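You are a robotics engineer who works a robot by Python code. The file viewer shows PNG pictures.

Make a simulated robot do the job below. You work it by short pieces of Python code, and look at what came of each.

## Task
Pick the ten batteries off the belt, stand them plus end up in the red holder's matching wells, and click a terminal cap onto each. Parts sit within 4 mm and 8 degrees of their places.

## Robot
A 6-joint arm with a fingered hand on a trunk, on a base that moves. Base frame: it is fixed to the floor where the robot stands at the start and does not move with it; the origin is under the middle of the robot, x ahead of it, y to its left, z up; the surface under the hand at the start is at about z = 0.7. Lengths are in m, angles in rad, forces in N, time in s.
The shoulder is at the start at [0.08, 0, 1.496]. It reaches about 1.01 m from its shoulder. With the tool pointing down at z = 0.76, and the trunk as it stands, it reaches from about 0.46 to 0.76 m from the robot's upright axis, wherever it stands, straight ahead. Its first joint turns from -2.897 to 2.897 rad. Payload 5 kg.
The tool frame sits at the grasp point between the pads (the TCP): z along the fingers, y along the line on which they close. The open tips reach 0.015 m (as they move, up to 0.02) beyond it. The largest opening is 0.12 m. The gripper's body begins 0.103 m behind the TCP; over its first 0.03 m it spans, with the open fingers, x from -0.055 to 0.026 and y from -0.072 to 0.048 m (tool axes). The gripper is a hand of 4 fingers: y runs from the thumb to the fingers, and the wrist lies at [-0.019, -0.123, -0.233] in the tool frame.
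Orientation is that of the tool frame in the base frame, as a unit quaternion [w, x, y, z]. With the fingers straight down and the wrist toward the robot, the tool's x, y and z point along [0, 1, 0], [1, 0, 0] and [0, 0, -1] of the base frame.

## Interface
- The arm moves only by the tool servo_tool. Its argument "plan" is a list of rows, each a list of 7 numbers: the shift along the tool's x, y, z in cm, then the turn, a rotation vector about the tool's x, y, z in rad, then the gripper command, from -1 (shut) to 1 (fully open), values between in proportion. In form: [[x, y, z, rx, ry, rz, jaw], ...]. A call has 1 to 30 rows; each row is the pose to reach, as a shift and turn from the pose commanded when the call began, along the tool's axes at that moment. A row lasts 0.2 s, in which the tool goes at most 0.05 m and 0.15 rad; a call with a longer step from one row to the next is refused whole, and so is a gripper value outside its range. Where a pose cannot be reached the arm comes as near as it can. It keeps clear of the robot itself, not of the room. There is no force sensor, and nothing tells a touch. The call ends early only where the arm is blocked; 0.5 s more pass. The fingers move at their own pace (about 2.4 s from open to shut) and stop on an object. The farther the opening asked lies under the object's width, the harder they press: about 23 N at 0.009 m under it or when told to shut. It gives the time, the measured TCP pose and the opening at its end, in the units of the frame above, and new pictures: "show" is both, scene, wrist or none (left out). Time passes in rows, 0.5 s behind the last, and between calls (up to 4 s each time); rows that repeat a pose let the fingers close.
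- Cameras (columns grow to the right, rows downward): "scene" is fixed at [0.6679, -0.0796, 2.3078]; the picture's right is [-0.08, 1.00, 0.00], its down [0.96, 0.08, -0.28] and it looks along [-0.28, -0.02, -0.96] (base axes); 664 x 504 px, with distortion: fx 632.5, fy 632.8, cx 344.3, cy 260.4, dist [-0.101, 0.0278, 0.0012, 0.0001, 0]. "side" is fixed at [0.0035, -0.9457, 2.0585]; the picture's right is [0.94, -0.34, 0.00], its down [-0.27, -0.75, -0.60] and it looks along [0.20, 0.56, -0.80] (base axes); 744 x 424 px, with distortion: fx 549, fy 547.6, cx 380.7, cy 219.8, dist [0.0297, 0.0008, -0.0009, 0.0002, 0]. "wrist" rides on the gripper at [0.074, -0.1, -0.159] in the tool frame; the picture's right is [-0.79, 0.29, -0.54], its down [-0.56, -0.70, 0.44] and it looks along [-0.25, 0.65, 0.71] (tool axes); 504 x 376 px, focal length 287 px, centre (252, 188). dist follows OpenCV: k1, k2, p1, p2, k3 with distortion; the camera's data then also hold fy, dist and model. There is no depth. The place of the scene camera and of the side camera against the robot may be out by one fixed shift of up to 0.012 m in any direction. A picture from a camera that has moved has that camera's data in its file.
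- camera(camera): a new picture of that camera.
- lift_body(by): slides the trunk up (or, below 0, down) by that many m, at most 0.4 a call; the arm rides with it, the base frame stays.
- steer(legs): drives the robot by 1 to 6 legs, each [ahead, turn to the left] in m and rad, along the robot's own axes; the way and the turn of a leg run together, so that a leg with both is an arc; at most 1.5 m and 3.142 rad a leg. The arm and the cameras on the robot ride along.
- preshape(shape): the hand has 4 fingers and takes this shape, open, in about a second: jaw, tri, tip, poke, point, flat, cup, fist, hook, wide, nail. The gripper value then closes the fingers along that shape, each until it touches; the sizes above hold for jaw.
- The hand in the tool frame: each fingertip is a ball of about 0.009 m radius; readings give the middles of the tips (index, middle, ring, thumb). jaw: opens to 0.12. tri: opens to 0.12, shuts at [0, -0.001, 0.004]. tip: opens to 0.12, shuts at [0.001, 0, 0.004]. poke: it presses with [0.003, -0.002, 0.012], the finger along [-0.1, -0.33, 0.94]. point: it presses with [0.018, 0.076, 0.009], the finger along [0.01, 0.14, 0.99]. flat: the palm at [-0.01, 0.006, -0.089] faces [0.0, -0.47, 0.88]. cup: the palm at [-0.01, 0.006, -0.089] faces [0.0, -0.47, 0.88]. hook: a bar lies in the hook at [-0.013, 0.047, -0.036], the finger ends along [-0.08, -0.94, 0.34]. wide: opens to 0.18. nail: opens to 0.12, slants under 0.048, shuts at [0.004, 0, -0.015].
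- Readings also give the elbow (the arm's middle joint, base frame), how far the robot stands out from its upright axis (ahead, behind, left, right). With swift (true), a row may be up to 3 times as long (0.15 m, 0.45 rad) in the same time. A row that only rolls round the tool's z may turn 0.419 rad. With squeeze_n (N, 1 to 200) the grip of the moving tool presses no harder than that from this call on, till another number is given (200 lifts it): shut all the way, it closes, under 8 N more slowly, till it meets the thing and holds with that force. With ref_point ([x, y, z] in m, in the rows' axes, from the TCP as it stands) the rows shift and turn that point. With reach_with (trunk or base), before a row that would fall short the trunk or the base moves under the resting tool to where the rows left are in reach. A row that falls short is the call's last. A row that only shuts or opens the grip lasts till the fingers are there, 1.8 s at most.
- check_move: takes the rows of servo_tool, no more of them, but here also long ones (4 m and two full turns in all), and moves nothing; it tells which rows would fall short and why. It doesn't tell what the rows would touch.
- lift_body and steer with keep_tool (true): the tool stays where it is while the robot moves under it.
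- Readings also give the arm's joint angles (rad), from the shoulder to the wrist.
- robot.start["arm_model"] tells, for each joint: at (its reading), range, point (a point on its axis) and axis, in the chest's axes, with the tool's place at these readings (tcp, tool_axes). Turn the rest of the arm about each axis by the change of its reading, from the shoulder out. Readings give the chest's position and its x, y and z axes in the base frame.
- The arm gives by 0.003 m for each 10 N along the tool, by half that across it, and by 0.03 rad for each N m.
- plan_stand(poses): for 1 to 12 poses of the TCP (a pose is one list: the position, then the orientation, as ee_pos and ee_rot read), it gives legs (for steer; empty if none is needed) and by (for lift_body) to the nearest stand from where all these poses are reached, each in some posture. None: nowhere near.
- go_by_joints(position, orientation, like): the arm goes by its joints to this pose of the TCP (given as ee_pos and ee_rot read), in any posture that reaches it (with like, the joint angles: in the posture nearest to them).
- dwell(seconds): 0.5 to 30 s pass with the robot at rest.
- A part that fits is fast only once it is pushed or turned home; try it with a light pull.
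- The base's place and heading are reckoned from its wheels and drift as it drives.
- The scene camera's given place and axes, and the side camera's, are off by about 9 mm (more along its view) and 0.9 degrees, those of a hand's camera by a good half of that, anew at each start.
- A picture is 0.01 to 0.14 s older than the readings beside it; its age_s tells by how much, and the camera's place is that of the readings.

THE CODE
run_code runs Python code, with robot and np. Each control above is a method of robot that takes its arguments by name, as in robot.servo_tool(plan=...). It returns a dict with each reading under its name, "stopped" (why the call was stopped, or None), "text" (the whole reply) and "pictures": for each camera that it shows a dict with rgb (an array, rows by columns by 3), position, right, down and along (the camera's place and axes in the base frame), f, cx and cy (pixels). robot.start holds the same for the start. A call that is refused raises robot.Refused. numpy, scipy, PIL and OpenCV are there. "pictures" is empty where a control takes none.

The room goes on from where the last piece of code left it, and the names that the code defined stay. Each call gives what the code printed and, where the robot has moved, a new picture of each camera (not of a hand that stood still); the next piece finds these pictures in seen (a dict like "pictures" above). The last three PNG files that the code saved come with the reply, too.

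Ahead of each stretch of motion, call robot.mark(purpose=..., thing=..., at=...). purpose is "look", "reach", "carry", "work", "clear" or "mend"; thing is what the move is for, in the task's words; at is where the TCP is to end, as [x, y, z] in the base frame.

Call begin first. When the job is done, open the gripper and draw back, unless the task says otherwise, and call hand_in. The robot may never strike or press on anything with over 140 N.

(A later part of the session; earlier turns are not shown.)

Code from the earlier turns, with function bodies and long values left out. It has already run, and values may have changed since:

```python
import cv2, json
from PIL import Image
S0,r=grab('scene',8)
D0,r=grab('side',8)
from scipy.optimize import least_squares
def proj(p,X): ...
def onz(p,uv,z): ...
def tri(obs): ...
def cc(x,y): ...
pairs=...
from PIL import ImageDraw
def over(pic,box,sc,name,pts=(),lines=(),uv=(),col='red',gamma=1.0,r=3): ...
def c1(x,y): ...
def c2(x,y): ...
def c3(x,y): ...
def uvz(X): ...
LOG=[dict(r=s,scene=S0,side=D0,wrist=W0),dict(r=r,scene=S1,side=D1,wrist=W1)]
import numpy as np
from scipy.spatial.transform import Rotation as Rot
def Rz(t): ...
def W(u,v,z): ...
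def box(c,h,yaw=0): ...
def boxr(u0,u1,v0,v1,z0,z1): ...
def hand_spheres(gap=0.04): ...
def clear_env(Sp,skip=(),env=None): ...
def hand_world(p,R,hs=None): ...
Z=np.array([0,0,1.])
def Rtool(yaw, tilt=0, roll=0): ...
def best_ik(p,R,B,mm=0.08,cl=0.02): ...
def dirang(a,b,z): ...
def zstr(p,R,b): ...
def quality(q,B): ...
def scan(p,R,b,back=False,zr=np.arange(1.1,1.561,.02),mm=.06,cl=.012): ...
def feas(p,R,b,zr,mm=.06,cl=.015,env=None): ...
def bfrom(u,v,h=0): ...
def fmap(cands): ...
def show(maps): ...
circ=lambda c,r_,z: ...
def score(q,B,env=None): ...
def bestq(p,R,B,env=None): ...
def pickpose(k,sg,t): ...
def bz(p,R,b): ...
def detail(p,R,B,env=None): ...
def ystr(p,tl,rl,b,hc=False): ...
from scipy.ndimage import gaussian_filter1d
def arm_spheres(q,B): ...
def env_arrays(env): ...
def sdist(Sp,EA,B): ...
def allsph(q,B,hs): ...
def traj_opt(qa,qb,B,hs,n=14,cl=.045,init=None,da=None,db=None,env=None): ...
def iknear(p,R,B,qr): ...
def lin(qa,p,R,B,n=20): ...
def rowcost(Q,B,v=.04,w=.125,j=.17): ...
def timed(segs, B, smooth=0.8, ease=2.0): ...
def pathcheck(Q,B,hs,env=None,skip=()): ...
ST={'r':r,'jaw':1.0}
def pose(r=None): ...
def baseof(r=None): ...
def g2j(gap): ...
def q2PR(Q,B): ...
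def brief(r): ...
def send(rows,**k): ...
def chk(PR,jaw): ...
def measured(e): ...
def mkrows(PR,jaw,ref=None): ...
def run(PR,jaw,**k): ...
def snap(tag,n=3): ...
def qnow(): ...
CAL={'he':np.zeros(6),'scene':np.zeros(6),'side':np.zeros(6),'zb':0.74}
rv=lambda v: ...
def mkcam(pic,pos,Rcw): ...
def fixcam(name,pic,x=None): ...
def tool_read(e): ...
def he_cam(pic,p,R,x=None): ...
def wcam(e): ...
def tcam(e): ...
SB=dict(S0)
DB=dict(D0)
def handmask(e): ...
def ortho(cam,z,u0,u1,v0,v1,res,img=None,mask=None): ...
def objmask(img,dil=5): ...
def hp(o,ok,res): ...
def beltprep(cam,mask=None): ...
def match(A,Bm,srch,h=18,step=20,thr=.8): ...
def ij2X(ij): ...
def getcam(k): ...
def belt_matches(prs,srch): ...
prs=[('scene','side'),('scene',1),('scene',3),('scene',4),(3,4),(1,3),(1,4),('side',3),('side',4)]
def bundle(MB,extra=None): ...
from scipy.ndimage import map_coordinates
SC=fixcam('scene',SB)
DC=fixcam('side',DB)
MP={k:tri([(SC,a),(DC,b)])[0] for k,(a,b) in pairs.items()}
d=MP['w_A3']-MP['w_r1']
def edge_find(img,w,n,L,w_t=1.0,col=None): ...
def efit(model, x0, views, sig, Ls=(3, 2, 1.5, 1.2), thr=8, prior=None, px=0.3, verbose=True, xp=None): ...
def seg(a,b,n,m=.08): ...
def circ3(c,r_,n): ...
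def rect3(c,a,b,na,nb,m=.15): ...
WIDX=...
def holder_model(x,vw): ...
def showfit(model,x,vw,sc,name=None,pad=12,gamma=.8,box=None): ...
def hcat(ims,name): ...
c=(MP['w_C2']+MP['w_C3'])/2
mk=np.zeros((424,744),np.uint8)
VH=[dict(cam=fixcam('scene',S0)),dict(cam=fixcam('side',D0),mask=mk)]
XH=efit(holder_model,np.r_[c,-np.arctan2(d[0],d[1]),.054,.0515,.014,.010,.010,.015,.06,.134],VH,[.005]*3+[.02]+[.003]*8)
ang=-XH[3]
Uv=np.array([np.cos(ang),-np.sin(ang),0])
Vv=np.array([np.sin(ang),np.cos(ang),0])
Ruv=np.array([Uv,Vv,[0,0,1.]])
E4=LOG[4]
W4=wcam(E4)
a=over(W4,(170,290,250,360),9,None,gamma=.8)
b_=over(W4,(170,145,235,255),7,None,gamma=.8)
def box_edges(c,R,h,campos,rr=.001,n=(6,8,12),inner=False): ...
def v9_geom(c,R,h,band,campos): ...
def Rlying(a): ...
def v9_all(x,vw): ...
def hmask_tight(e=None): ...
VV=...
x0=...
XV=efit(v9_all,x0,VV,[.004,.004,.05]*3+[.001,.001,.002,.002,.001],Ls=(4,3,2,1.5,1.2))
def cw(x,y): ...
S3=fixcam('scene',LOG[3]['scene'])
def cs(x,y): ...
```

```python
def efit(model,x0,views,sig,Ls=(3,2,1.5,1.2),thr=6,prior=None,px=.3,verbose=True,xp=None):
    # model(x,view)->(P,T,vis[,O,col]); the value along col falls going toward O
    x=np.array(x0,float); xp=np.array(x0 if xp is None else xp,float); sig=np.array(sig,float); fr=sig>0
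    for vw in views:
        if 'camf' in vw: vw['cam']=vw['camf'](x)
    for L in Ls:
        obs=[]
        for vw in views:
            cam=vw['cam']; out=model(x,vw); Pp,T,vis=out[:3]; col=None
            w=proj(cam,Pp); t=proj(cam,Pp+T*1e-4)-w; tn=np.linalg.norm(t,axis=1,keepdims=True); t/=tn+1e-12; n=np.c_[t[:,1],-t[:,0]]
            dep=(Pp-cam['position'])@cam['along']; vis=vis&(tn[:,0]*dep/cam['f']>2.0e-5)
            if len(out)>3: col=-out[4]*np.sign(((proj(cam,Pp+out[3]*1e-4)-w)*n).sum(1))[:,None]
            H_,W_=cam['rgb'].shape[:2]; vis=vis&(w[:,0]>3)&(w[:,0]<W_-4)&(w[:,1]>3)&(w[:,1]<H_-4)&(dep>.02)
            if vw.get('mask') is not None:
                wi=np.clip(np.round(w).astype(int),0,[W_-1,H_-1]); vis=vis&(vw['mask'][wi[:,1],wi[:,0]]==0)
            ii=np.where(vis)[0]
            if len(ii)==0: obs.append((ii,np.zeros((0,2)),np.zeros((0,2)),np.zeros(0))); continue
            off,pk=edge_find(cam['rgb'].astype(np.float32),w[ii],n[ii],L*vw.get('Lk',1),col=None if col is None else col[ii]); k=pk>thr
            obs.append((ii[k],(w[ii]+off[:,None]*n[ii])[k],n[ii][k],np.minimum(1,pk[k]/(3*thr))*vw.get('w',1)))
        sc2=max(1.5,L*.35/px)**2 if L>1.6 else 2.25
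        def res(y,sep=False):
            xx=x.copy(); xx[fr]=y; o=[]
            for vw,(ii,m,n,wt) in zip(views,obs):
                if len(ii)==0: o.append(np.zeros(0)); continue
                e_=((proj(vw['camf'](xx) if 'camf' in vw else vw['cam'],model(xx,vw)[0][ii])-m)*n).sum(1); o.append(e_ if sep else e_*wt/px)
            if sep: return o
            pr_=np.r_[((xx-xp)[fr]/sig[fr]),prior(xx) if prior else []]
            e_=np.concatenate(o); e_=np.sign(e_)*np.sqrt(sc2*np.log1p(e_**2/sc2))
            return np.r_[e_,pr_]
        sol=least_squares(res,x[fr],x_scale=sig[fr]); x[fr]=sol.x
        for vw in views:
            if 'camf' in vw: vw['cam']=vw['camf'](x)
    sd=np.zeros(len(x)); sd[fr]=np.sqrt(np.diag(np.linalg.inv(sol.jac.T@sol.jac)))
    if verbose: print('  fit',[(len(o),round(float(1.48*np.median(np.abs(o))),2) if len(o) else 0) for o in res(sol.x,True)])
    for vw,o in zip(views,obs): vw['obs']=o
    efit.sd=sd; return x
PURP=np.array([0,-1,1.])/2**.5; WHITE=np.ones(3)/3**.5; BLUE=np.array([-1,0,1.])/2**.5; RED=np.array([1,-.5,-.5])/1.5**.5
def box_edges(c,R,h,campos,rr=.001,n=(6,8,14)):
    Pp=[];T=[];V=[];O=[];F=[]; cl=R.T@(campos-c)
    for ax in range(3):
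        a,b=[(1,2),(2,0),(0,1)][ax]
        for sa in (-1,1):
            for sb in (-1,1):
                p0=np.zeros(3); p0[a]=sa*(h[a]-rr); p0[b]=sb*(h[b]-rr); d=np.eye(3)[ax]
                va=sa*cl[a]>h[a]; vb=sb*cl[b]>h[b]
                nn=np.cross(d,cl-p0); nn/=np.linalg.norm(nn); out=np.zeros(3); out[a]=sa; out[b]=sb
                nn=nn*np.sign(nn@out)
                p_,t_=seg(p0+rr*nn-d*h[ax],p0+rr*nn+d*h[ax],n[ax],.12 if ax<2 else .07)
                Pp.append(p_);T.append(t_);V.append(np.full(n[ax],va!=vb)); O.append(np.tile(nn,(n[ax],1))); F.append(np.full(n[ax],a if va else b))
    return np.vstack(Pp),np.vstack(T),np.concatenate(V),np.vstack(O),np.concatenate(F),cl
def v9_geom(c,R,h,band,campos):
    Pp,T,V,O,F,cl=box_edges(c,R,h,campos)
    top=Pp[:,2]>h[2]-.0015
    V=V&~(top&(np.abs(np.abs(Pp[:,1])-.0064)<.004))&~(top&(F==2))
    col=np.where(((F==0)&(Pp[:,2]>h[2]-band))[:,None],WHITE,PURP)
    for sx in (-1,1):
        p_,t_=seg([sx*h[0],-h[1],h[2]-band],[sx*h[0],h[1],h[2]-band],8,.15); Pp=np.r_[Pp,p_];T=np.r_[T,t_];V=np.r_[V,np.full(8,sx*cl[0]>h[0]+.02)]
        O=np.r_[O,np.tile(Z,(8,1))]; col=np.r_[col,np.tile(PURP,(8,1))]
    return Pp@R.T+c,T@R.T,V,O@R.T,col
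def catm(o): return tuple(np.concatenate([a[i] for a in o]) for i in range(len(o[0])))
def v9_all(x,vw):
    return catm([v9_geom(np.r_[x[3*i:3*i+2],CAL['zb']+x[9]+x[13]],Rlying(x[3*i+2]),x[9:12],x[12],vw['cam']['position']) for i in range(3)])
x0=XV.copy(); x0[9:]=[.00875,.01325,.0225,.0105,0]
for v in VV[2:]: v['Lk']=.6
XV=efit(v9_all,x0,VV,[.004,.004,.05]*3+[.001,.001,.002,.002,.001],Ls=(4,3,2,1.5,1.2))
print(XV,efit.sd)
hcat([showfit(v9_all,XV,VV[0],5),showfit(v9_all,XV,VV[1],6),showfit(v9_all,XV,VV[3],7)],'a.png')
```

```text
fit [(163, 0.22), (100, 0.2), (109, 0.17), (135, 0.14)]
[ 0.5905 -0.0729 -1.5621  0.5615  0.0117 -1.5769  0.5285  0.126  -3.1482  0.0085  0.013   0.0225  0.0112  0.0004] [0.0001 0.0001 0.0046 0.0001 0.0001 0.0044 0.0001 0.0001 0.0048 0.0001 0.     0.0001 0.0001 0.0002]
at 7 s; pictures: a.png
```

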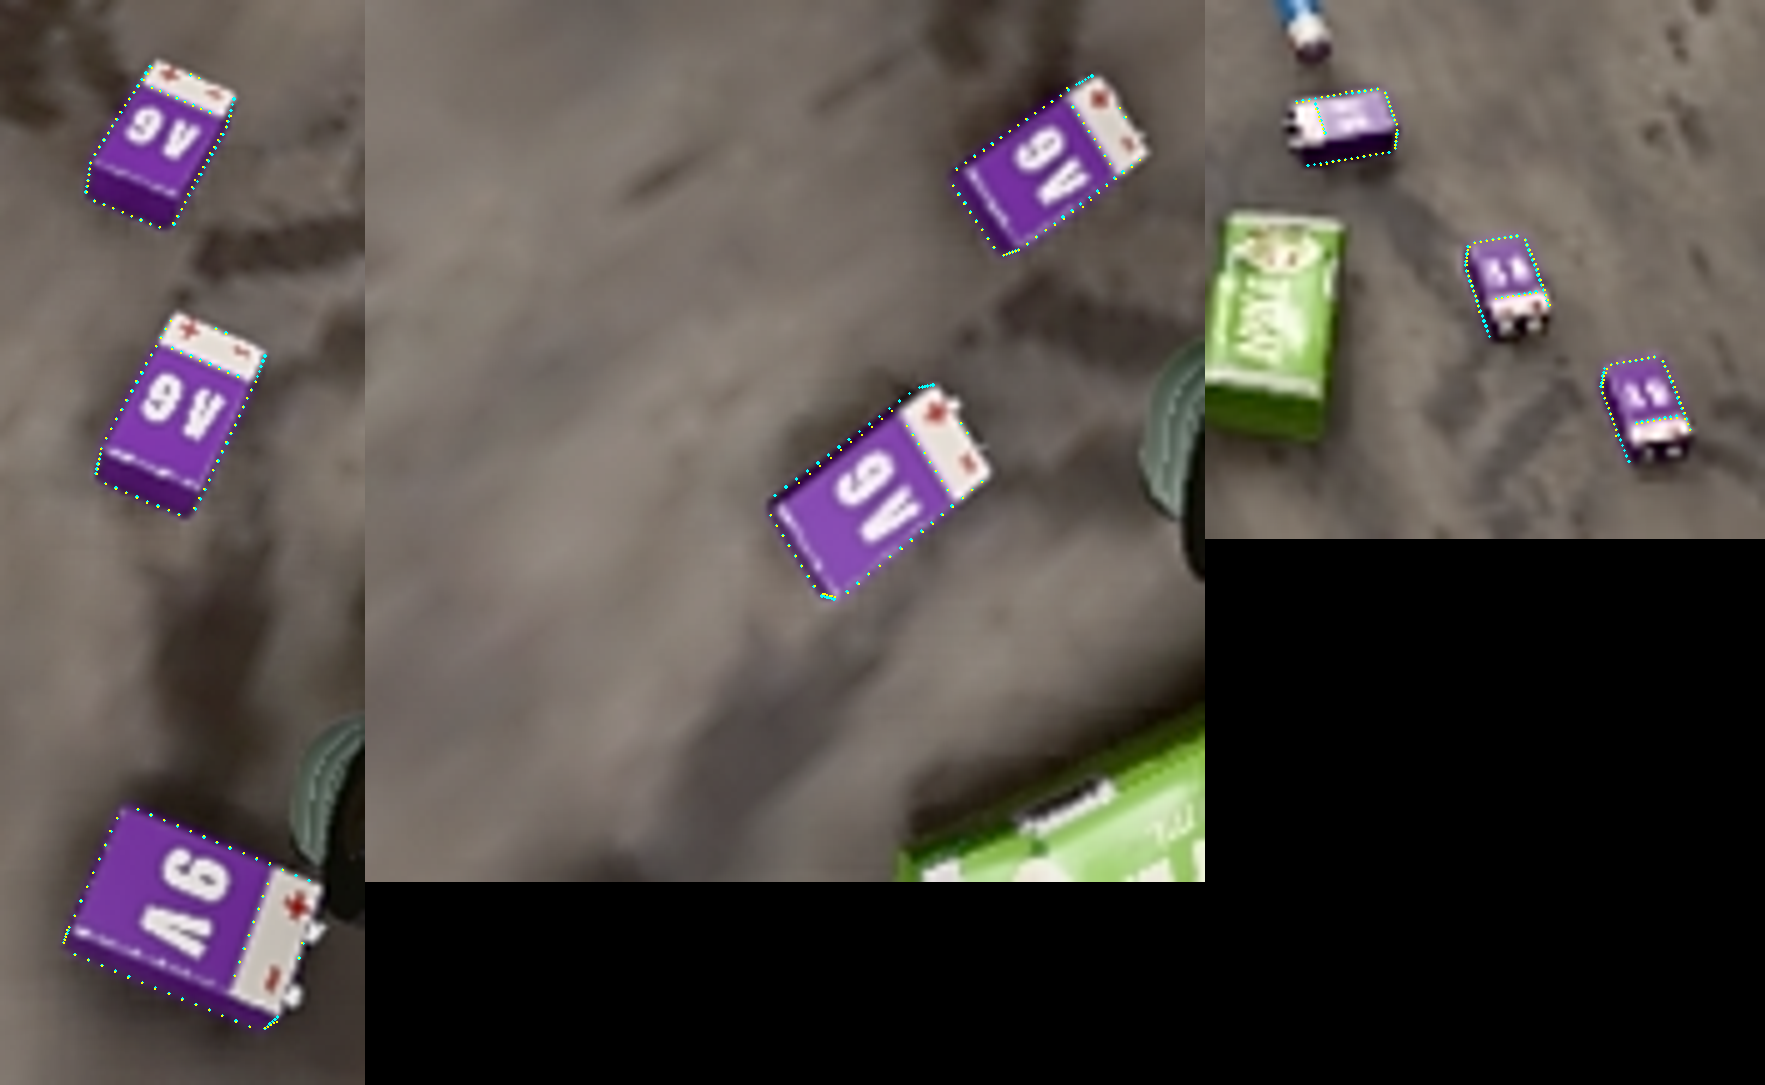

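```python
ZB=CAL['zb']; HU,HV,HZ=uvz(XH[:3]); print(HU,HV,HZ)
WELL={k:(HU+i*XH[4]/2,HV+j*XH[5]) for k,(i,j) in WIDX.items()}
ENV={'ledge':boxr(.124,.290,-2,2,.5,.902),'skirt':boxr(.29,.34,-2,2,.5,.745),'belt':boxr(.29,1,-2,2,.5,ZB),'far':boxr(.96,1.15,-2,2,.5,.90),
'cab':boxr(-.13,.118,-1.1,-.612,.5,1.40),'cbox':boxr(-.025,.076,-.62,-.49,1.04,1.28),'gantry':boxr(.2,1.1,-.725,-.675,1.08,1.132),'gpost':boxr(.21,.25,-.725,-.675,.9,1.132),'curtain':boxr(.29,1,-.8,-.73,.85,1.1),
'holder':boxr(HU-.06,HU+.06,HV-.135,HV+.135,.89,HZ),'tray':boxr(.146,.267,-.356,-.128,.89,.917),
'tub':box([.592,-.312,.727],[.066,.047,.028],np.radians(22)),'lemon':box([.473,-.153,.728],[.062,.034,.030],np.radians(-16)),'tomato':box([.712,-.145,.738],[.038,.058,.038],np.radians(-11)),
'juice':box([.444,.081,.717],[.026,.051,.018],np.radians(-20)),'milk':box([.466,.402,.725],[.1,.047,.03],np.radians(25))}
def drawsph(cam,Sp,bx,sc,gamma=.6):
    im=over(cam,bx,sc,None,gamma=gamma); d=ImageDraw.Draw(im)
    for c,w in zip(Sp,proj(cam,Sp[:,:3])):
        dep=(c[:3]-cam['position'])@cam['along']
        if dep<.05: continue
        rr=c[3]*cam['f']/dep*sc; x=(w[0]+.5-bx[0])*sc;y=(w[1]+.5-bx[1])*sc; d.ellipse([x-rr,y-rr,x+rr,y+rr],outline='red')
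    return im
hs=hand_spheres(.046); Sp=hand_world(*E4['tool'],hs)
drawsph(W4,Sp[:34],(200,110,440,360),4).save('a.png')
drawsph(fixcam('scene',E4['scene']),Sp,(390,325,510,410),10).save('b.png')
drawsph(fixcam('side',E4['side']),Sp,(375,60,455,180),9).save('c.png')
```

```text
0.20655344624434527 0.18554902384472718 0.9293421750475206
at 7 s; pictures: a.png, b.png, c.png
```

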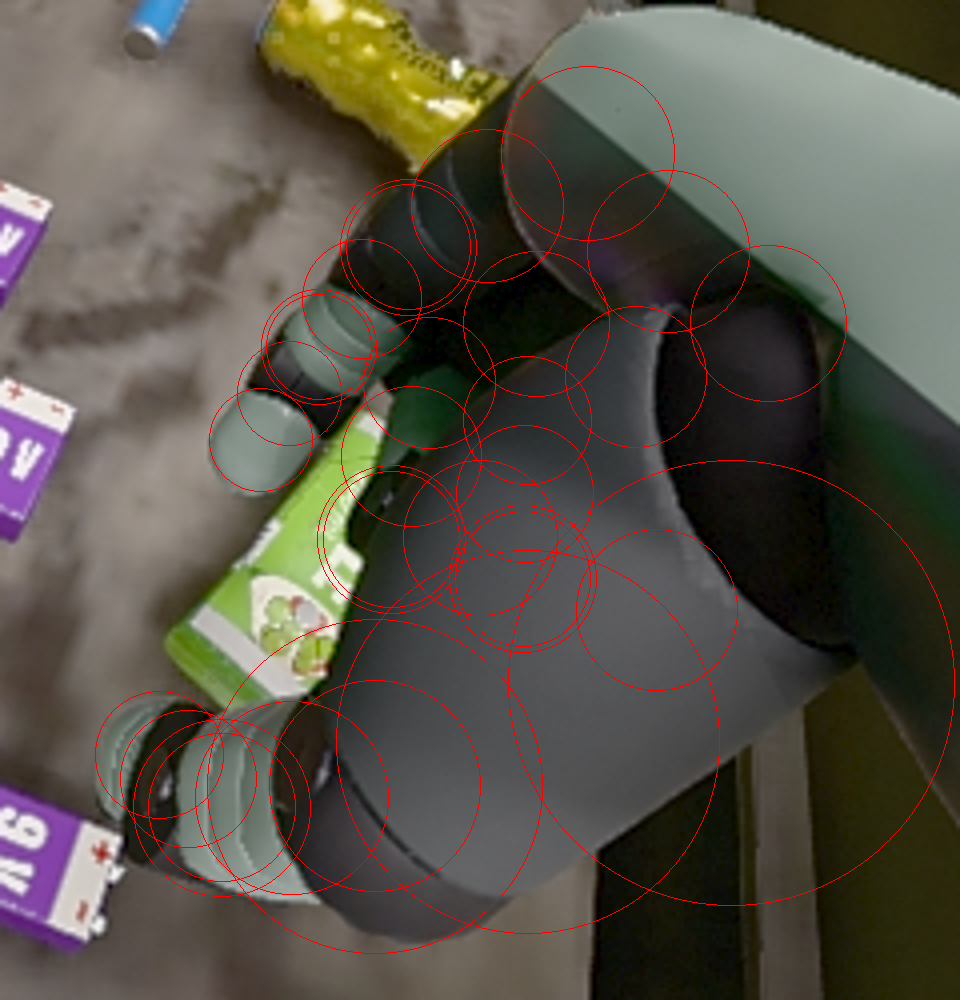

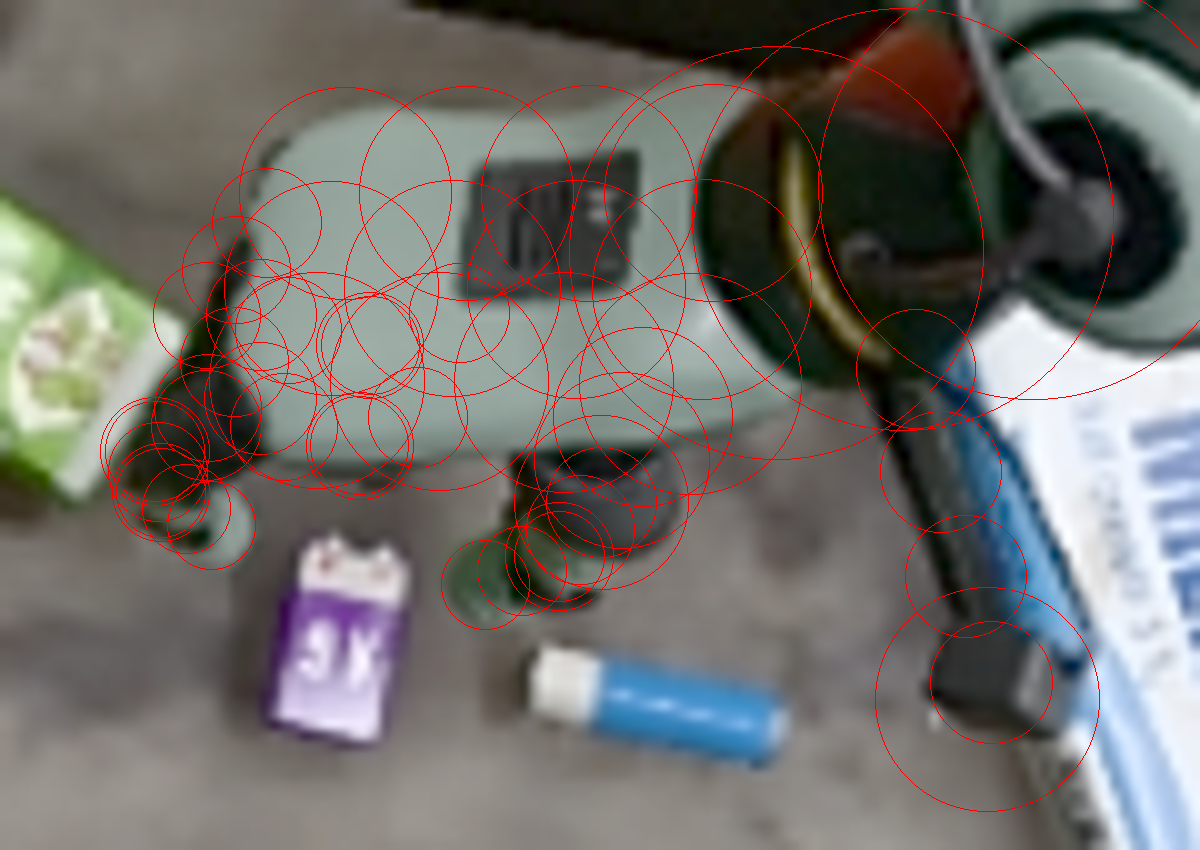

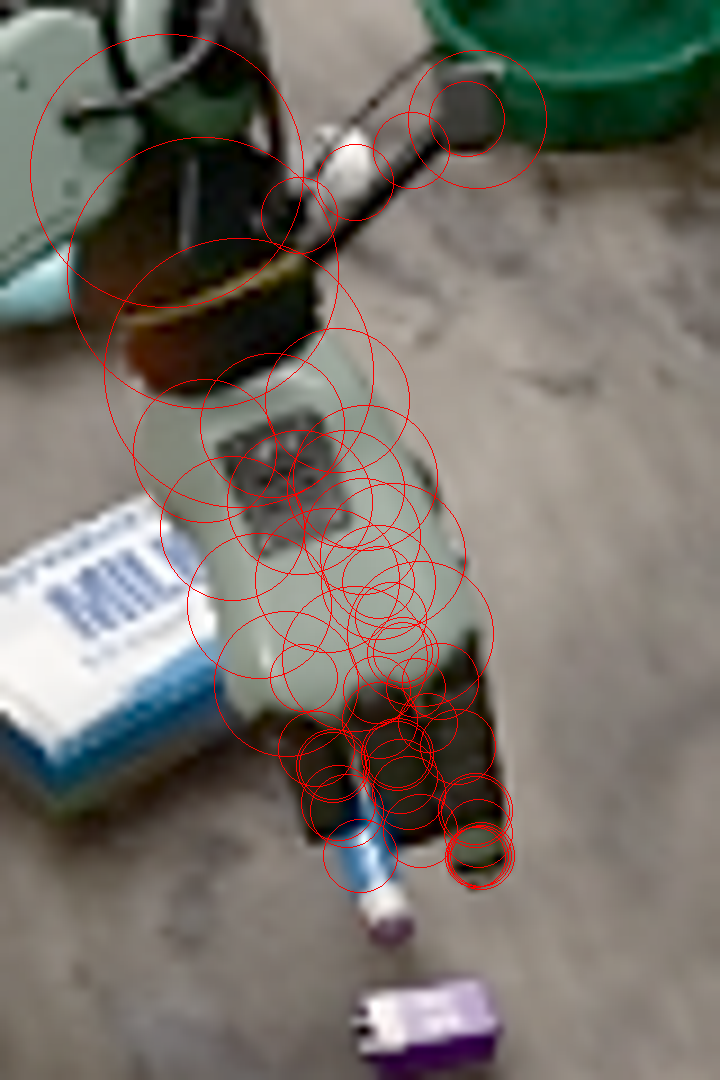

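```python
def hand_spheres(gap=0.04):
    g=gap/2+.009; L=[]
    def cap(a,b,r,n): 
        for t in np.linspace(0,1,n): L.append(np.r_[np.array(a)*(1-t)+np.array(b)*t,r])
    cap([0,-g,.004],[0,-g-.011,-.017],.0098,3); cap([0,-g-.011,-.017],[0,-.036-g*.35,-.05],.0115,3); cap([0,-.036-g*.35,-.055],[0,-.045,-.1],.018,3)
    cap([.001,g,.0045],[.002,g+.011,-.010],.0095,3); cap([.002,g+.011,-.010],[.004,.034+g*.45,-.037],.0105,3); cap([.004,.034+g*.45,-.037],[.008,.037,-.085],.012,3)
    cap([-.012,-.004,-.05],[-.013,.005,-.029],.010,2); cap([-.013,.005,-.029],[-.014,.04,-.031],.011,3); cap([-.014,.04,-.031],[-.014,.037,-.08],.012,3)
    cap([-.033,-.008,-.063],[-.034,.007,-.037],.010,2); cap([-.034,.007,-.037],[-.035,.044,-.036],.011,3); cap([-.035,.044,-.036],[-.036,.039,-.08],.012,3)
    for x in (-.037,-.015,.006): cap([x,.025,-.098],[x,-.048,-.135],.023,4)
    cap([-.0195,-.06,-.15],[-.0195,-.1,-.203],.041,3)
    cap([.015,-.078,-.168],[.075,-.105,-.168],.012,4); L.append(np.array([.077,-.107,-.167,.020]))
    return np.array(L)
HS=hand_spheres(.036)
BAT={'A1':(.505,-.5006,-89),'A2':(.565,-.501,91),'A3':(.584,-.163,-91),'A4':(.503,.278,-90)}
for i,k in enumerate(('V1','V2','V3')):
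    u,v,_=uvz(np.r_[XV[3*i:3*i+2],0]); BAT[k]=(u,v,np.degrees(XV[3*i+2]))
CB={'C1':(.4623,-.323),'C2':(.381,-.255),'C3':(.3636,-.1004)}
TIP=np.array([.0006,0,.004])
GR={'A':.017,'V':.0135}
def pickpose(k,sg,t,h=.0112):
    u,v,a=BAT[k]; d=GR[k[0]]; ar=np.radians(a); R=Rtool(np.radians(a+90*sg),-sg*np.radians(t))
    return W(u+d*np.cos(ar),v+d*np.sin(ar),ZB+h)-R@TIP,R
for k in BAT:
    print(k,BAT[k],[(sg,t,round(clear_env(hand_world(*pickpose(k,sg,t)),skip=('belt',))[0],3)) for sg,t in ((1,10),(1,20),(1,30),(1,40),(-1,45),(-1,55))])
ZR=np.arange(1.55,1.22,-.02)
for u in (.04,.08):
  for v in (-.28,-.23,-.18):
    b=bfrom(u,v,-ang); o=[]
    for k,sg,tt in (('A1',1,15),('A1',1,25),('A2',-1,45),('A2',1,25),('A3',1,25),('A4',-1,45),('A4',1,15),('V1',1,30),('V2',1,30),('V3',1,15)):
        sc,z=bz(*pickpose(k,sg,tt),b); o.append('%s%+d:%.1f@%.2f'%(k,sg*tt,max(sc,-1),z))
    print(u,v,' '.join(o)); o=[]
    for w,tl in (('r1',60),('r2',60),('r3',60),('r1',72),('r2',72),('r3',72)):
        sc,z=bz(W(*WELL[w],.95),Rtool(np.pi/2,np.radians(tl)),b); o.append('%s/%d:%.1f@%.2f'%(w,tl,max(sc,-1),z))
    print('      ',' '.join(o))
for t in (10,15,20,25):
    print(t,[detail(*pickpose('V3',1,t),np.r_[0,0,0,z]) for z in (1.545,1.52)])
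```

```text
A1 (0.505, -0.5006, -89) [(1, 10, 0.076), (1, 20, 0.076), (1, 30, 0.049), (1, 40, 0.021), (-1, 45, 0.041), (-1, 55, 0.015)]
A2 (0.565, -0.501, 91) [(1, 10, 0.047), (1, 20, 0.029), (1, 30, 0.011), (1, 40, -0.006), (-1, 45, 0.017), (-1, 55, -0.003)]
A3 (0.584, -0.163, -91) [(1, 10, -0.003), (1, 20, -0.003), (1, 30, -0.007), (1, 40, -0.016), (-1, 45, -0.002), (-1, 55, -0.016)]
A4 (0.503, 0.278, -90) [(1, 10, 0.07), (1, 20, 0.072), (1, 30, 0.054), (1, 40, 0.032), (-1, 45, 0.05), (-1, 55, 0.034)]
V1 (0.594901744833576, 0.007969277129761266, -89.50262426884602) [(1, 10, 0.045), (1, 20, 0.041), (1, 30, 0.039), (1, 40, 0.014), (-1, 45, -0.019), (-1, 55, -0.034)]
V2 (0.5546801302788383, 0.0877641146380634, -90.35222146391591) [(1, 10, 0.033), (1, 20, 0.035), (1, 30, 0.036), (1, 40, 0.036), (-1, 45, 0.001), (-1, 55, -0.001)]
V3 (0.506456549641602, 0.19656422052933561, -180.37724520543307) [(1, 10, 0.009), (1, 20, 0.005), (1, 30, 0.004), (1, 40, 0.003), (-1, 45, 0.007), (-1, 55, -0.019)]
0.04 -0.28 A1+15:0.8@1.47 A1+25:0.7@1.47 A2-45:1.1@1.51 A2+25:0.2@1.27 A3+25:1.4@1.51 A4-45:-1.0@1.55 A4+15:0.6@1.41 V1+30:1.1@1.47 V2+30:0.7@1.47 V3+15:-1.0@1.55
       r1/60:1.4@1.55 r2/60:1.4@1.41 r3/60:1.7@1.49 r1/72:1.2@1.55 r2/72:1.6@1.55 r3/72:1.4@1.49
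0.04 -0.23 A1+15:0.8@1.45 A1+25:0.7@1.43 A2-45:0.8@1.51 A2+25:0.5@1.27 A3+25:1.5@1.51 A4-45:-1.0@1.55 A4+15:0.6@1.45 V1+30:1.2@1.49 V2+30:0.9@1.49 V3+15:0.2@1.27
       r1/60:1.2@1.41 r2/60:1.4@1.55 r3/60:1.6@1.43 r1/72:0.8@1.39 r2/72:1.7@1.55 r3/72:1.2@1.55
0.04 -0.18 A1+15:0.7@1.43 A1+25:0.6@1.39 A2-45:0.9@1.49 A2+25:0.3@1.25 A3+25:1.2@1.51 A4-45:0.7@1.25 A4+15:0.6@1.47 V1+30:1.3@1.49 V2+30:0.9@1.51 V3+15:0.4@1.33
       r1/60:0.8@1.55 r2/60:1.6@1.55 r3/60:1.2@1.41 r1/72:0.3@1.55 r2/72:1.7@1.55 r3/72:0.8@1.39
0.08 -0.28 A1+15:0.8@1.49 A1+25:0.7@1.49 A2-45:1.2@1.53 A2+25:0.5@1.33 A3+25:1.5@1.53 A4-45:0.2@1.23 A4+15:0.6@1.43 V1+30:1.1@1.49 V2+30:0.9@1.49 V3+15:0.2@1.23
       r1/60:1.0@1.43 r2/60:1.4@1.55 r3/60:1.1@1.53 r1/72:0.6@1.55 r2/72:1.4@1.55 r3/72:0.8@1.49
0.08 -0.23 A1+15:0.7@1.47 A1+25:0.7@1.45 A2-45:1.0@1.53 A2+25:0.7@1.33 A3+25:1.6@1.53 A4-45:0.9@1.25 A4+15:0.6@1.47 V1+30:1.1@1.51 V2+30:0.7@1.51 V3+15:0.7@1.31
       r1/60:0.5@1.39 r2/60:1.4@1.55 r3/60:1.0@1.43 r1/72:0.1@1.55 r2/72:1.0@1.41 r3/72:0.6@1.55
0.08 -0.18 A1+15:0.7@1.43 A1+25:0.7@1.41 A2-45:0.9@1.51 A2+25:0.7@1.31 A3+25:1.4@1.53 A4-45:1.3@1.29 A4+15:0.6@1.49 V1+30:1.4@1.51 V2+30:0.9@1.51 V3+15:0.9@1.37
       r1/60:-0.2@1.55 r2/60:1.1@1.55 r3/60:0.6@1.41 r1/72:-0.7@1.55 r2/72:0.7@1.55 r3/72:0.2@1.55
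10 ['none', 'sc 0.62 z 1.52 q [-0.58  0.48  0.    0.43 -0.59 -1.32  2.62] env 0.078 ledge/8 col 0.112']
15 ['none', 'sc 0.90 z 1.52 q [-0.61  0.42  0.    0.52 -0.64 -1.33  2.7 ] env 0.057 ledge/8 col 0.106']
20 ['none', 'sc 0.92 z 1.52 q [-0.64  0.39  0.    0.55 -0.69 -1.31  2.79] env 0.037 ledge/8 col 0.102']
25 ['none', 'sc 0.44 z 1.52 q [-0.67  0.37  0.    0.55 -0.76 -1.29  2.89] env 0.018 ledge/8 col 0.099']
at 7 s; pictures: none, as the robot has not moved
```

```python
def lift(by):
    r=robot.lift_body(by=float(by)); ST['r']=r; print(brief(r))
    ST['cmd']=(ST['cmd'][0]+[0,0,by],ST['cmd'][1]); ST['base']=ST['base']+[0,0,0,by]
    if r['stopped']: print(r['text'])
    return r
pg,Rg=pickpose('V3',1,18); print(pg,detail(pg,Rg,np.r_[0,0,0,1.505]))
robot.mark(purpose='reach',thing='9 V battery',at=list(map(float,pg)))
lift(-.04); B=ST['base']; hs=hand_spheres(.038)
Q1=lin(qnow(),pg+[0,0,.04],Rg,B); Q2=lin(Q1[-1],pg,Rg,B)
Qa=timed([(Q1,.03),(Q2,.015)],B); print(pathcheck(Qa,B,hs,skip=('belt',)))
PR=q2PR(Qa,B); chk(PR,0)
run(PR,np.maximum(g2j(.038),np.linspace(ST['jaw'],ST['jaw']-.4,len(PR)+1)[1:])); e=snap('V3 at')
print(np.round(1000*(np.array(measured(e))-e['cmd'][0]),1).tolist())
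def V9pose(i): return np.r_[XV[3*i:3*i+2],ZB+XV[9]+XV[13]],Rlying(XV[3*i+2])
vw=dict(cam=wcam(e)); showfit(v9_all,XV,vw,5,'a.png',box=(170,150,340,330))
```

```text
[0.5133 0.1282 0.7138] sc 1.02 z 1.50 q [-0.63  0.34  0.    0.7  -0.66 -1.4   2.69] env 0.041 holder/12 col 0.098
t 8.4 stop None pos [0.5185 0.1093 0.8132] gap 0.0458 q [-0.58  0.18  0.    1.26 -0.66 -1.69  2.4 ] chest [-0.0014 -0.0004  1.5067] tips [[0.0013, 0.0315, 0.0045], [0.0003, -0.033, 0.003]]
rows 7 arm (0.041, 'holder', 12, 6) hand (0.006, 'juice', 31, 6) col 0.085 jm 0.31 q4min 0.70 |q6|min 1.39
every row is in reach

t 10.0 stop None pos [0.5138 0.1276 0.7166] gap 0.0356 q [-0.63  0.34  0.    0.7  -0.66 -1.39  2.69] chest [-0.0018 -0.0005  1.5068] tips [[-0.0001, 0.0285, 0.0047], [0.0002, -0.0296, 0.0039]]
 err mm [ 0.5 -0.6  2.8] deg [ 0.24 -0.02  0.09]
[[0.5, -0.6, 2.8], [0.6, -0.0, 0.9]]
at 10 s; pictures: scene, wrist, side, a.png
```

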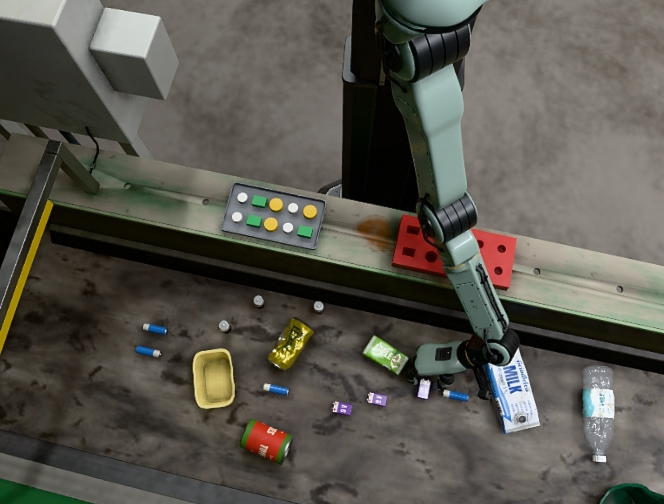

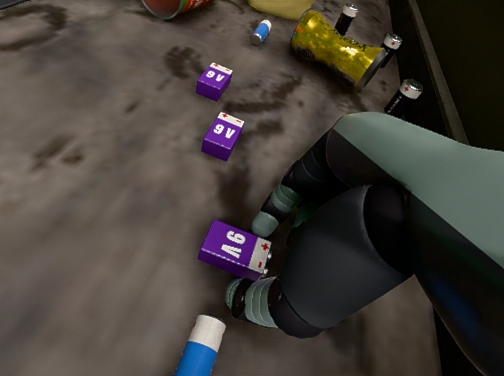

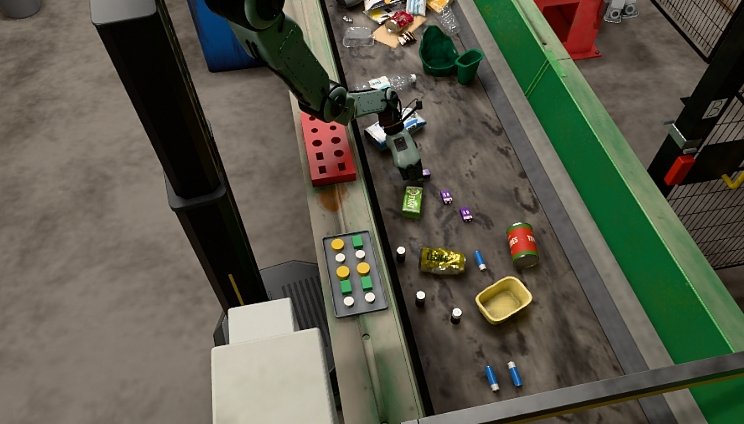

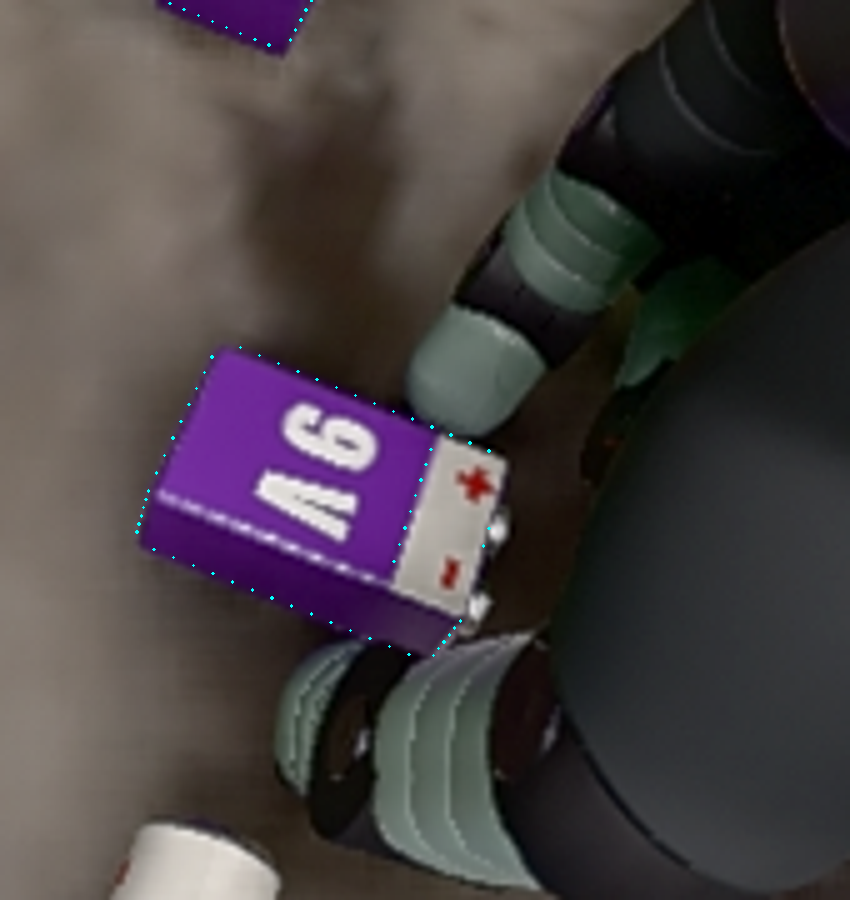

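```python
def handmask(e):
    m=np.zeros((376,504),np.uint8)
    cv2.fillPoly(m,[np.array([(504,145),(440,128),(385,106),(340,106),(318,130),(275,180),(243,215),(245,245),(215,285),(215,322),(195 if e['r']['finger_gap']>.06 else 270,345),(195 if e['r']['finger_gap']>.06 else 270,376),(504,376)])],1)
    return m
prs+= [('scene',6 if False else len(LOG)-1),(4,len(LOG)-1),(3,len(LOG)-1)]
MB,pre=belt_matches(prs,6); bundle(MB)
e=LOG[-1]; print('tool',e['tool'][0]-e['cmd'][0])
def obj_model(geom):
    def m(x,vw):
        c,R=x[:3],rv(x[3:6])@m.R0
        if 'T' in vw: c,R=vw['T'][0]+vw['T'][1]@c,vw['T'][1]@R
        return geom(c,R,vw['cam']['position'])
    return m
H9=np.array([.0085,.013,.0225]); g9=lambda c,R,cp:v9_geom(c,R,H9,.0112,cp)
def fit_in_tool(e,geom,c0,R0,sig=(.002,.002,.002,.05,.05,.05),mask=None,Ls=(4,3,2,1.5,1.2),**k):
    m=obj_model(geom); m.R0=R0; vw=dict(cam=tcam(e),mask=mask)
    x=efit(m,np.r_[c0,0,0,0],[vw],sig,Ls=Ls,**k); fit_in_tool.last=(m,x,vw)
    return x[:3],rv(x[3:])@R0
p,R=e['tool']; c,Ro=V9pose(2); ct,Rt_=R.T@(c-p),R.T@Ro
c1_,R1_=fit_in_tool(e,g9,ct,Rt_); print(ct,c1_,np.degrees(Rot.from_matrix(R1_@Rt_.T).as_rotvec()),efit.sd)
print('tips in battery frame',(np.array(e['r']['fingertips'])[[0,3]]-c1_)@R1_)
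showfit(*fit_in_tool.last,8,'a.png')
```

```text
scene side 154 shift mm [ 0.0391 -0.0355] sd [0.278  0.6445]
scene 1 25 shift mm [ 0.0053 -0.0426] sd [0.1066 0.3478]
scene 3 78 shift mm [0.0082 0.0404] sd [0.2679 0.358 ]
scene 4 103 shift mm [-0.042   0.0385] sd [0.2308 0.425 ]
3 4 67 shift mm [-0.013  -0.0055] sd [0.1588 0.3292]
1 3 29 shift mm [-0.0969  0.0246] sd [0.1923 0.4131]
1 4 27 shift mm [-0.0903 -0.0435] sd [0.2691 0.3718]
side 3 66 shift mm [0.0103 0.042 ] sd [0.1675 0.3164]
side 4 70 shift mm [ 0.0273 -0.0311] sd [0.262  0.5145]
scene 5 57 shift mm [-1.5662  3.4583] sd [1.0922 1.6231]
4 5 55 shift mm [-1.6829  3.4039] sd [0.9176 1.5789]
3 5 39 shift mm [-1.7861  2.9825] sd [0.8159 1.2395]
scene side 154 rms mm [0.15 0.22]
scene 1 25 rms mm [0.1  0.16]
scene 3 78 rms mm [0.16 0.2 ]
scene 4 103 rms mm [0.15 0.3 ]
3 4 67 rms mm [0.13 0.22]
1 3 29 rms mm [0.16 0.3 ]
1 4 27 rms mm [0.19 0.34]
side 3 66 rms mm [0.13 0.26]
side 4 70 rms mm [0.18 0.34]
scene 5 57 rms mm [0.31 0.42]
4 5 55 rms mm [0.25 0.29]
3 5 39 rms mm [0.27 0.29]
tip [-1.98    0.3665]
{'he': array([ 0.0029, -0.0003, -0.0005, -0.0081,  0.0066,  0.0036]), 'scene': array([-0.0011,  0.001 , -0.0011,  0.0112, -0.0061, -0.0045]), 'side': array([-0.0045, -0.0055, -0.0052, -0.0011, -0.0006,  0.0069]), 'zb': 0.6975229181738163}
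sd [0.0011 0.0011 0.0019 0.0011 0.0008 0.0031 0.0039 0.003  0.0042 0.0018 0.0024 0.0031 0.0039 0.004  0.0039 0.0007 0.0012 0.0031 0.0021]
tool corr [[ 0.  -0.   0.  -0.   0.  -0.2]
 [ 0.3 -0.5 -0.4 -0.9  0.  -0.9]
 [-0.2  0.3 -0.3  1.7 -0.1  2.7]
 [-0.   0.2  1.  -1.  -0.3 -0.3]]
tool [ 0.0003 -0.      0.0021]
  fit [(50, 0.07)]
[0.0119 0.0001 0.0122] [ 0.0109 -0.0004  0.0115] [ 0.5014 -0.3937 -0.1234] [0.0001 0.0002 0.0004 0.035  0.0124 0.0146]
tips in battery frame [[ 0.0031 -0.0288  0.0127]
 [ 0.0037  0.0293  0.0124]]
at 10 s; pictures: a.png
```

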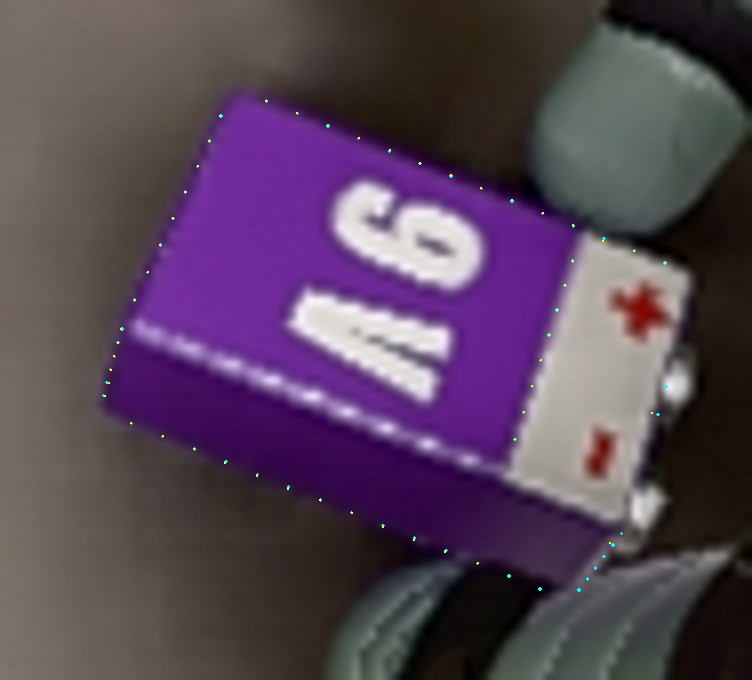

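```python
run([ST['cmd']]*2,-1,squeeze_n=15); e=snap('V3 shut')
c2_,R2_=fit_in_tool(e,g9,c1_,R1_); print(c2_,np.degrees(Rot.from_matrix(R2_@Rt_.T).as_rotvec()))
print('tips in battery frame',(np.array(e['r']['fingertips'])[[0,3]]-c2_)@R2_)
showfit(*fit_in_tool.last,8,'a.png',pad=30)
```

```text
t 10.9 stop None pos [0.5139 0.1285 0.7173] gap 0.0184 q [-0.63  0.34  0.    0.71 -0.65 -1.39  2.68] chest [-0.0018 -0.0003  1.5067] tips [[0.0014, 0.0179, 0.0053], [-0.0003, -0.0248, 0.0042]]
 err mm [0.6 0.3 3.5] deg [ 0.46 -0.03  0.12]
  fit [(46, 0.07)]
[ 0.0114 -0.0027  0.013 ] [-0.4969  0.7498  2.0831]
tips in battery frame [[ 0.0043 -0.021   0.0111]
 [ 0.0049  0.0216  0.0146]]
at 11 s; pictures: scene, wrist, side, a.png
```

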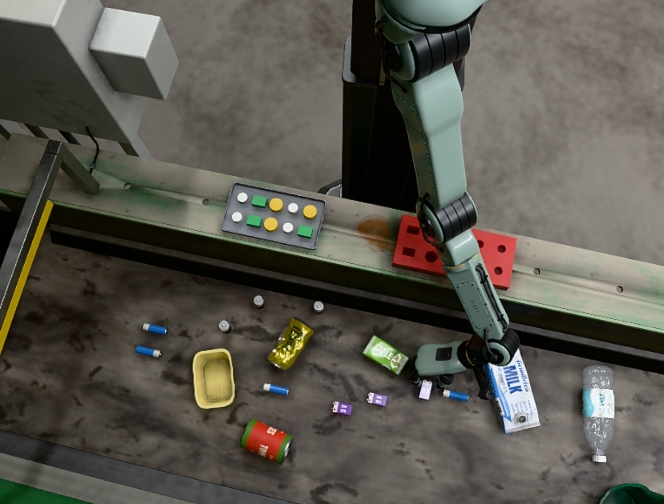

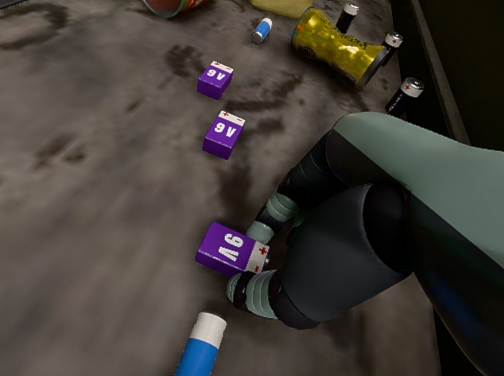

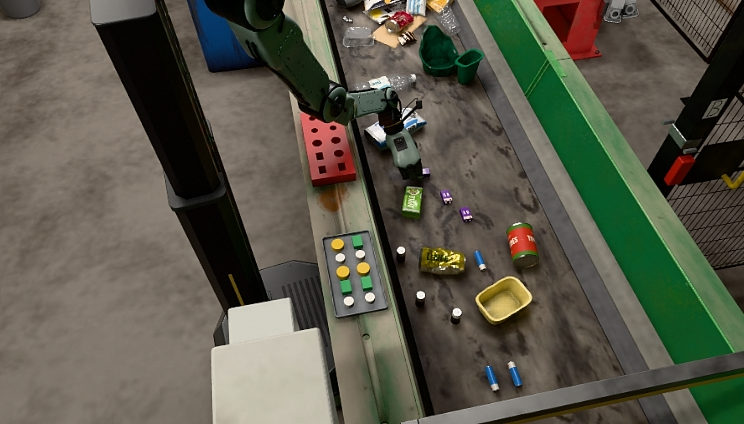

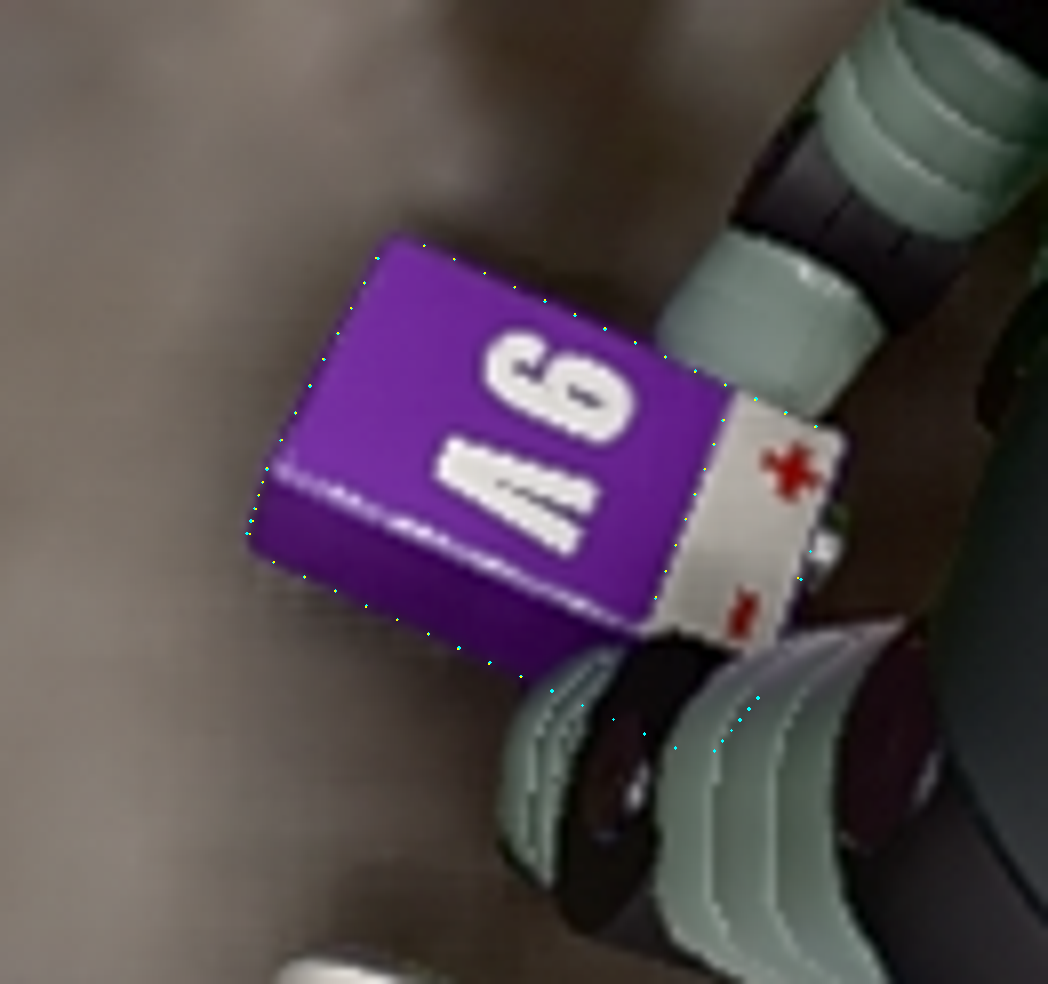

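```python
HELD=dict(c=c2_,R=R2_)
b2=bfrom(.065,-.235,-ang); print(b2)
def chk_joint(qt,label=''):
    B=ST['base']; qa=qnow(); n=max(3,min(30,int(np.abs(qt-qa).max()/.12)))
    Q=[qa+(qt-qa)*t for t in np.linspace(0,1,n+1)[1:]]
    print(label,robot.check_move(plan=mkrows(q2PR(Q,B),-1))['text'].split('fingertips')[0].strip())
for z in (1.51,1.55):
  for w,tl in (('r1',60),('r2',72),('r3',60)):
    for dz in (0,.06):
        p=W(*WELL[w],.946+dz); R=Rtool(np.pi/2,np.radians(tl)); Bz=np.r_[b2,z]
        sc,q=bestq(p,R,Bz); print(w,dz,detail(p,R,Bz)); chk_joint(q,'    ')
```

```text
[-0.04676279918451075, -0.2307883025901207, -0.13617217407804175]
r1 0 sc 0.77 z 1.51 q [-1.95 -0.42  0.    1.98 -1.14 -1.26  0.21] env 0.067 cbox/7 col 0.021
     would fall short: row 20 (row 20: joint 5 at its end (1 is at the shoulder); short by 0.022 m and 4.904 rad; another posture of the arm reaches the last pose; with reach_with the robot looks for a place from which the rows are in reach)
r1 0.06 sc 0.80 z 1.51 q [-1.95 -0.43  0.    2.16 -1.1  -1.33  0.05] env 0.065 cbox/7 col 0.022
     would fall short: row 22 (row 22: joint 5 at its end (1 is at the shoulder); short by 0.023 m and 5.009 rad; another posture of the arm reaches the last pose; with reach_with the robot looks for a place from which the rows are in reach)
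r2 0 sc 1.41 z 1.51 q [-1.81 -0.42  0.    1.85 -1.36 -1.12  0.23] env 0.062 cbox/7 col 0.046
     would fall short: row 20 (row 20: joint 5 at its end (1 is at the shoulder); short by 0.022 m and 4.782 rad; another posture of the arm reaches the last pose; with reach_with the robot looks for a place from which the rows are in reach)
r2 0.06 sc 1.32 z 1.51 q [-1.81 -0.45  0.    2.04 -1.29 -1.16  0.05] env 0.053 cbox/7 col 0.046
     would fall short: row 21 (row 21: joint 5 at its end (1 is at the shoulder); short by 0.024 m and 4.852 rad; another posture of the arm reaches the last pose; with reach_with the robot looks for a place from which the rows are in reach)
r3 0 sc 1.24 z 1.51 q [-1.88 -0.3   0.    1.9  -1.12 -1.21  0.14] env 0.109 cbox/7 col 0.040
     would fall short: row 21 (row 21: joint 5 at its end (1 is at the shoulder); short by 0.021 m and 4.817 rad; another posture of the arm reaches the last pose; with reach_with the robot looks for a place from which the rows are in reach)
r3 0.06 sc 1.25 z 1.51 q [-1.88 -0.3   0.    2.07 -1.07 -1.29 -0.03] env 0.109 cbox/7 col 0.040
     would fall short: row 21 (row 21: joint 5 at its end (1 is at the shoulder); short by 0.022 m and 4.904 rad; another posture of the arm reaches the last pose; with reach_with the robot looks for a place from which the rows are in reach)
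r1 0 sc 0.76 z 1.55 q [-1.95 -0.4   0.    1.85 -1.18 -1.21  0.32] env 0.073 cbox/7 col 0.020
     would fall short: row 19 (row 19: joint 5 at its end (1 is at the shoulder); short by 0.022 m and 4.8 rad; another posture of the arm reaches the last pose; with reach_with the robot looks for a place from which the rows are in reach)
r1 0.06 sc 0.78 z 1.55 q [-1.95 -0.42  0.    2.04 -1.13 -1.28  0.15] env 0.065 cbox/7 col 0.021
     would fall short: row 21 (row 21: joint 5 at its end (1 is at the shoulder); short by 0.022 m and 4.939 rad; another posture of the arm reaches the last pose; with reach_with the robot looks for a place from which the rows are in reach)
r2 0 sc 1.41 z 1.55 q [-1.81 -0.39  0.    1.71 -1.42 -1.1   0.35] env 0.073 cbox/7 col 0.047
     would fall short: row 19 (row 19: joint 5 at its end (1 is at the shoulder); short by 0.023 m and 4.677 rad; another posture of the arm reaches the last pose; with reach_with the robot looks for a place from which the rows are in reach)
r2 0.06 sc 1.40 z 1.55 q [-1.81 -0.43  0.    1.92 -1.34 -1.13  0.17] env 0.058 cbox/7 col 0.046
     would fall short: row 20 (row 20: joint 5 at its end (1 is at the shoulder); short by 0.023 m and 4.817 rad; another posture of the arm reaches the last pose; with reach_with the robot looks for a place from which the rows are in reach)
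r3 0 sc 1.24 z 1.55 q [-1.88 -0.29  0.    1.77 -1.16 -1.16  0.25] env 0.115 cbox/7 col 0.040
     would fall short: row 20 (row 20: joint 5 at its end (1 is at the shoulder); short by 0.021 m and 4.677 rad; another posture of the arm reaches the last pose; with reach_with the robot looks for a place from which the rows are in reach)
r3 0.06 sc 1.24 z 1.55 q [-1.88 -0.3   0.    1.96 -1.1  -1.23  0.08] env 0.108 cbox/7 col 0.040
     would fall short: row 21 (row 21: joint 5 at its end (1 is at the shoulder); short by 0.023 m and 4.852 rad; another posture of the arm reaches the last pose; with reach_with the robot looks for a place from which the rows are in reach)
at 11 s; pictures: scene, wrist, side
```

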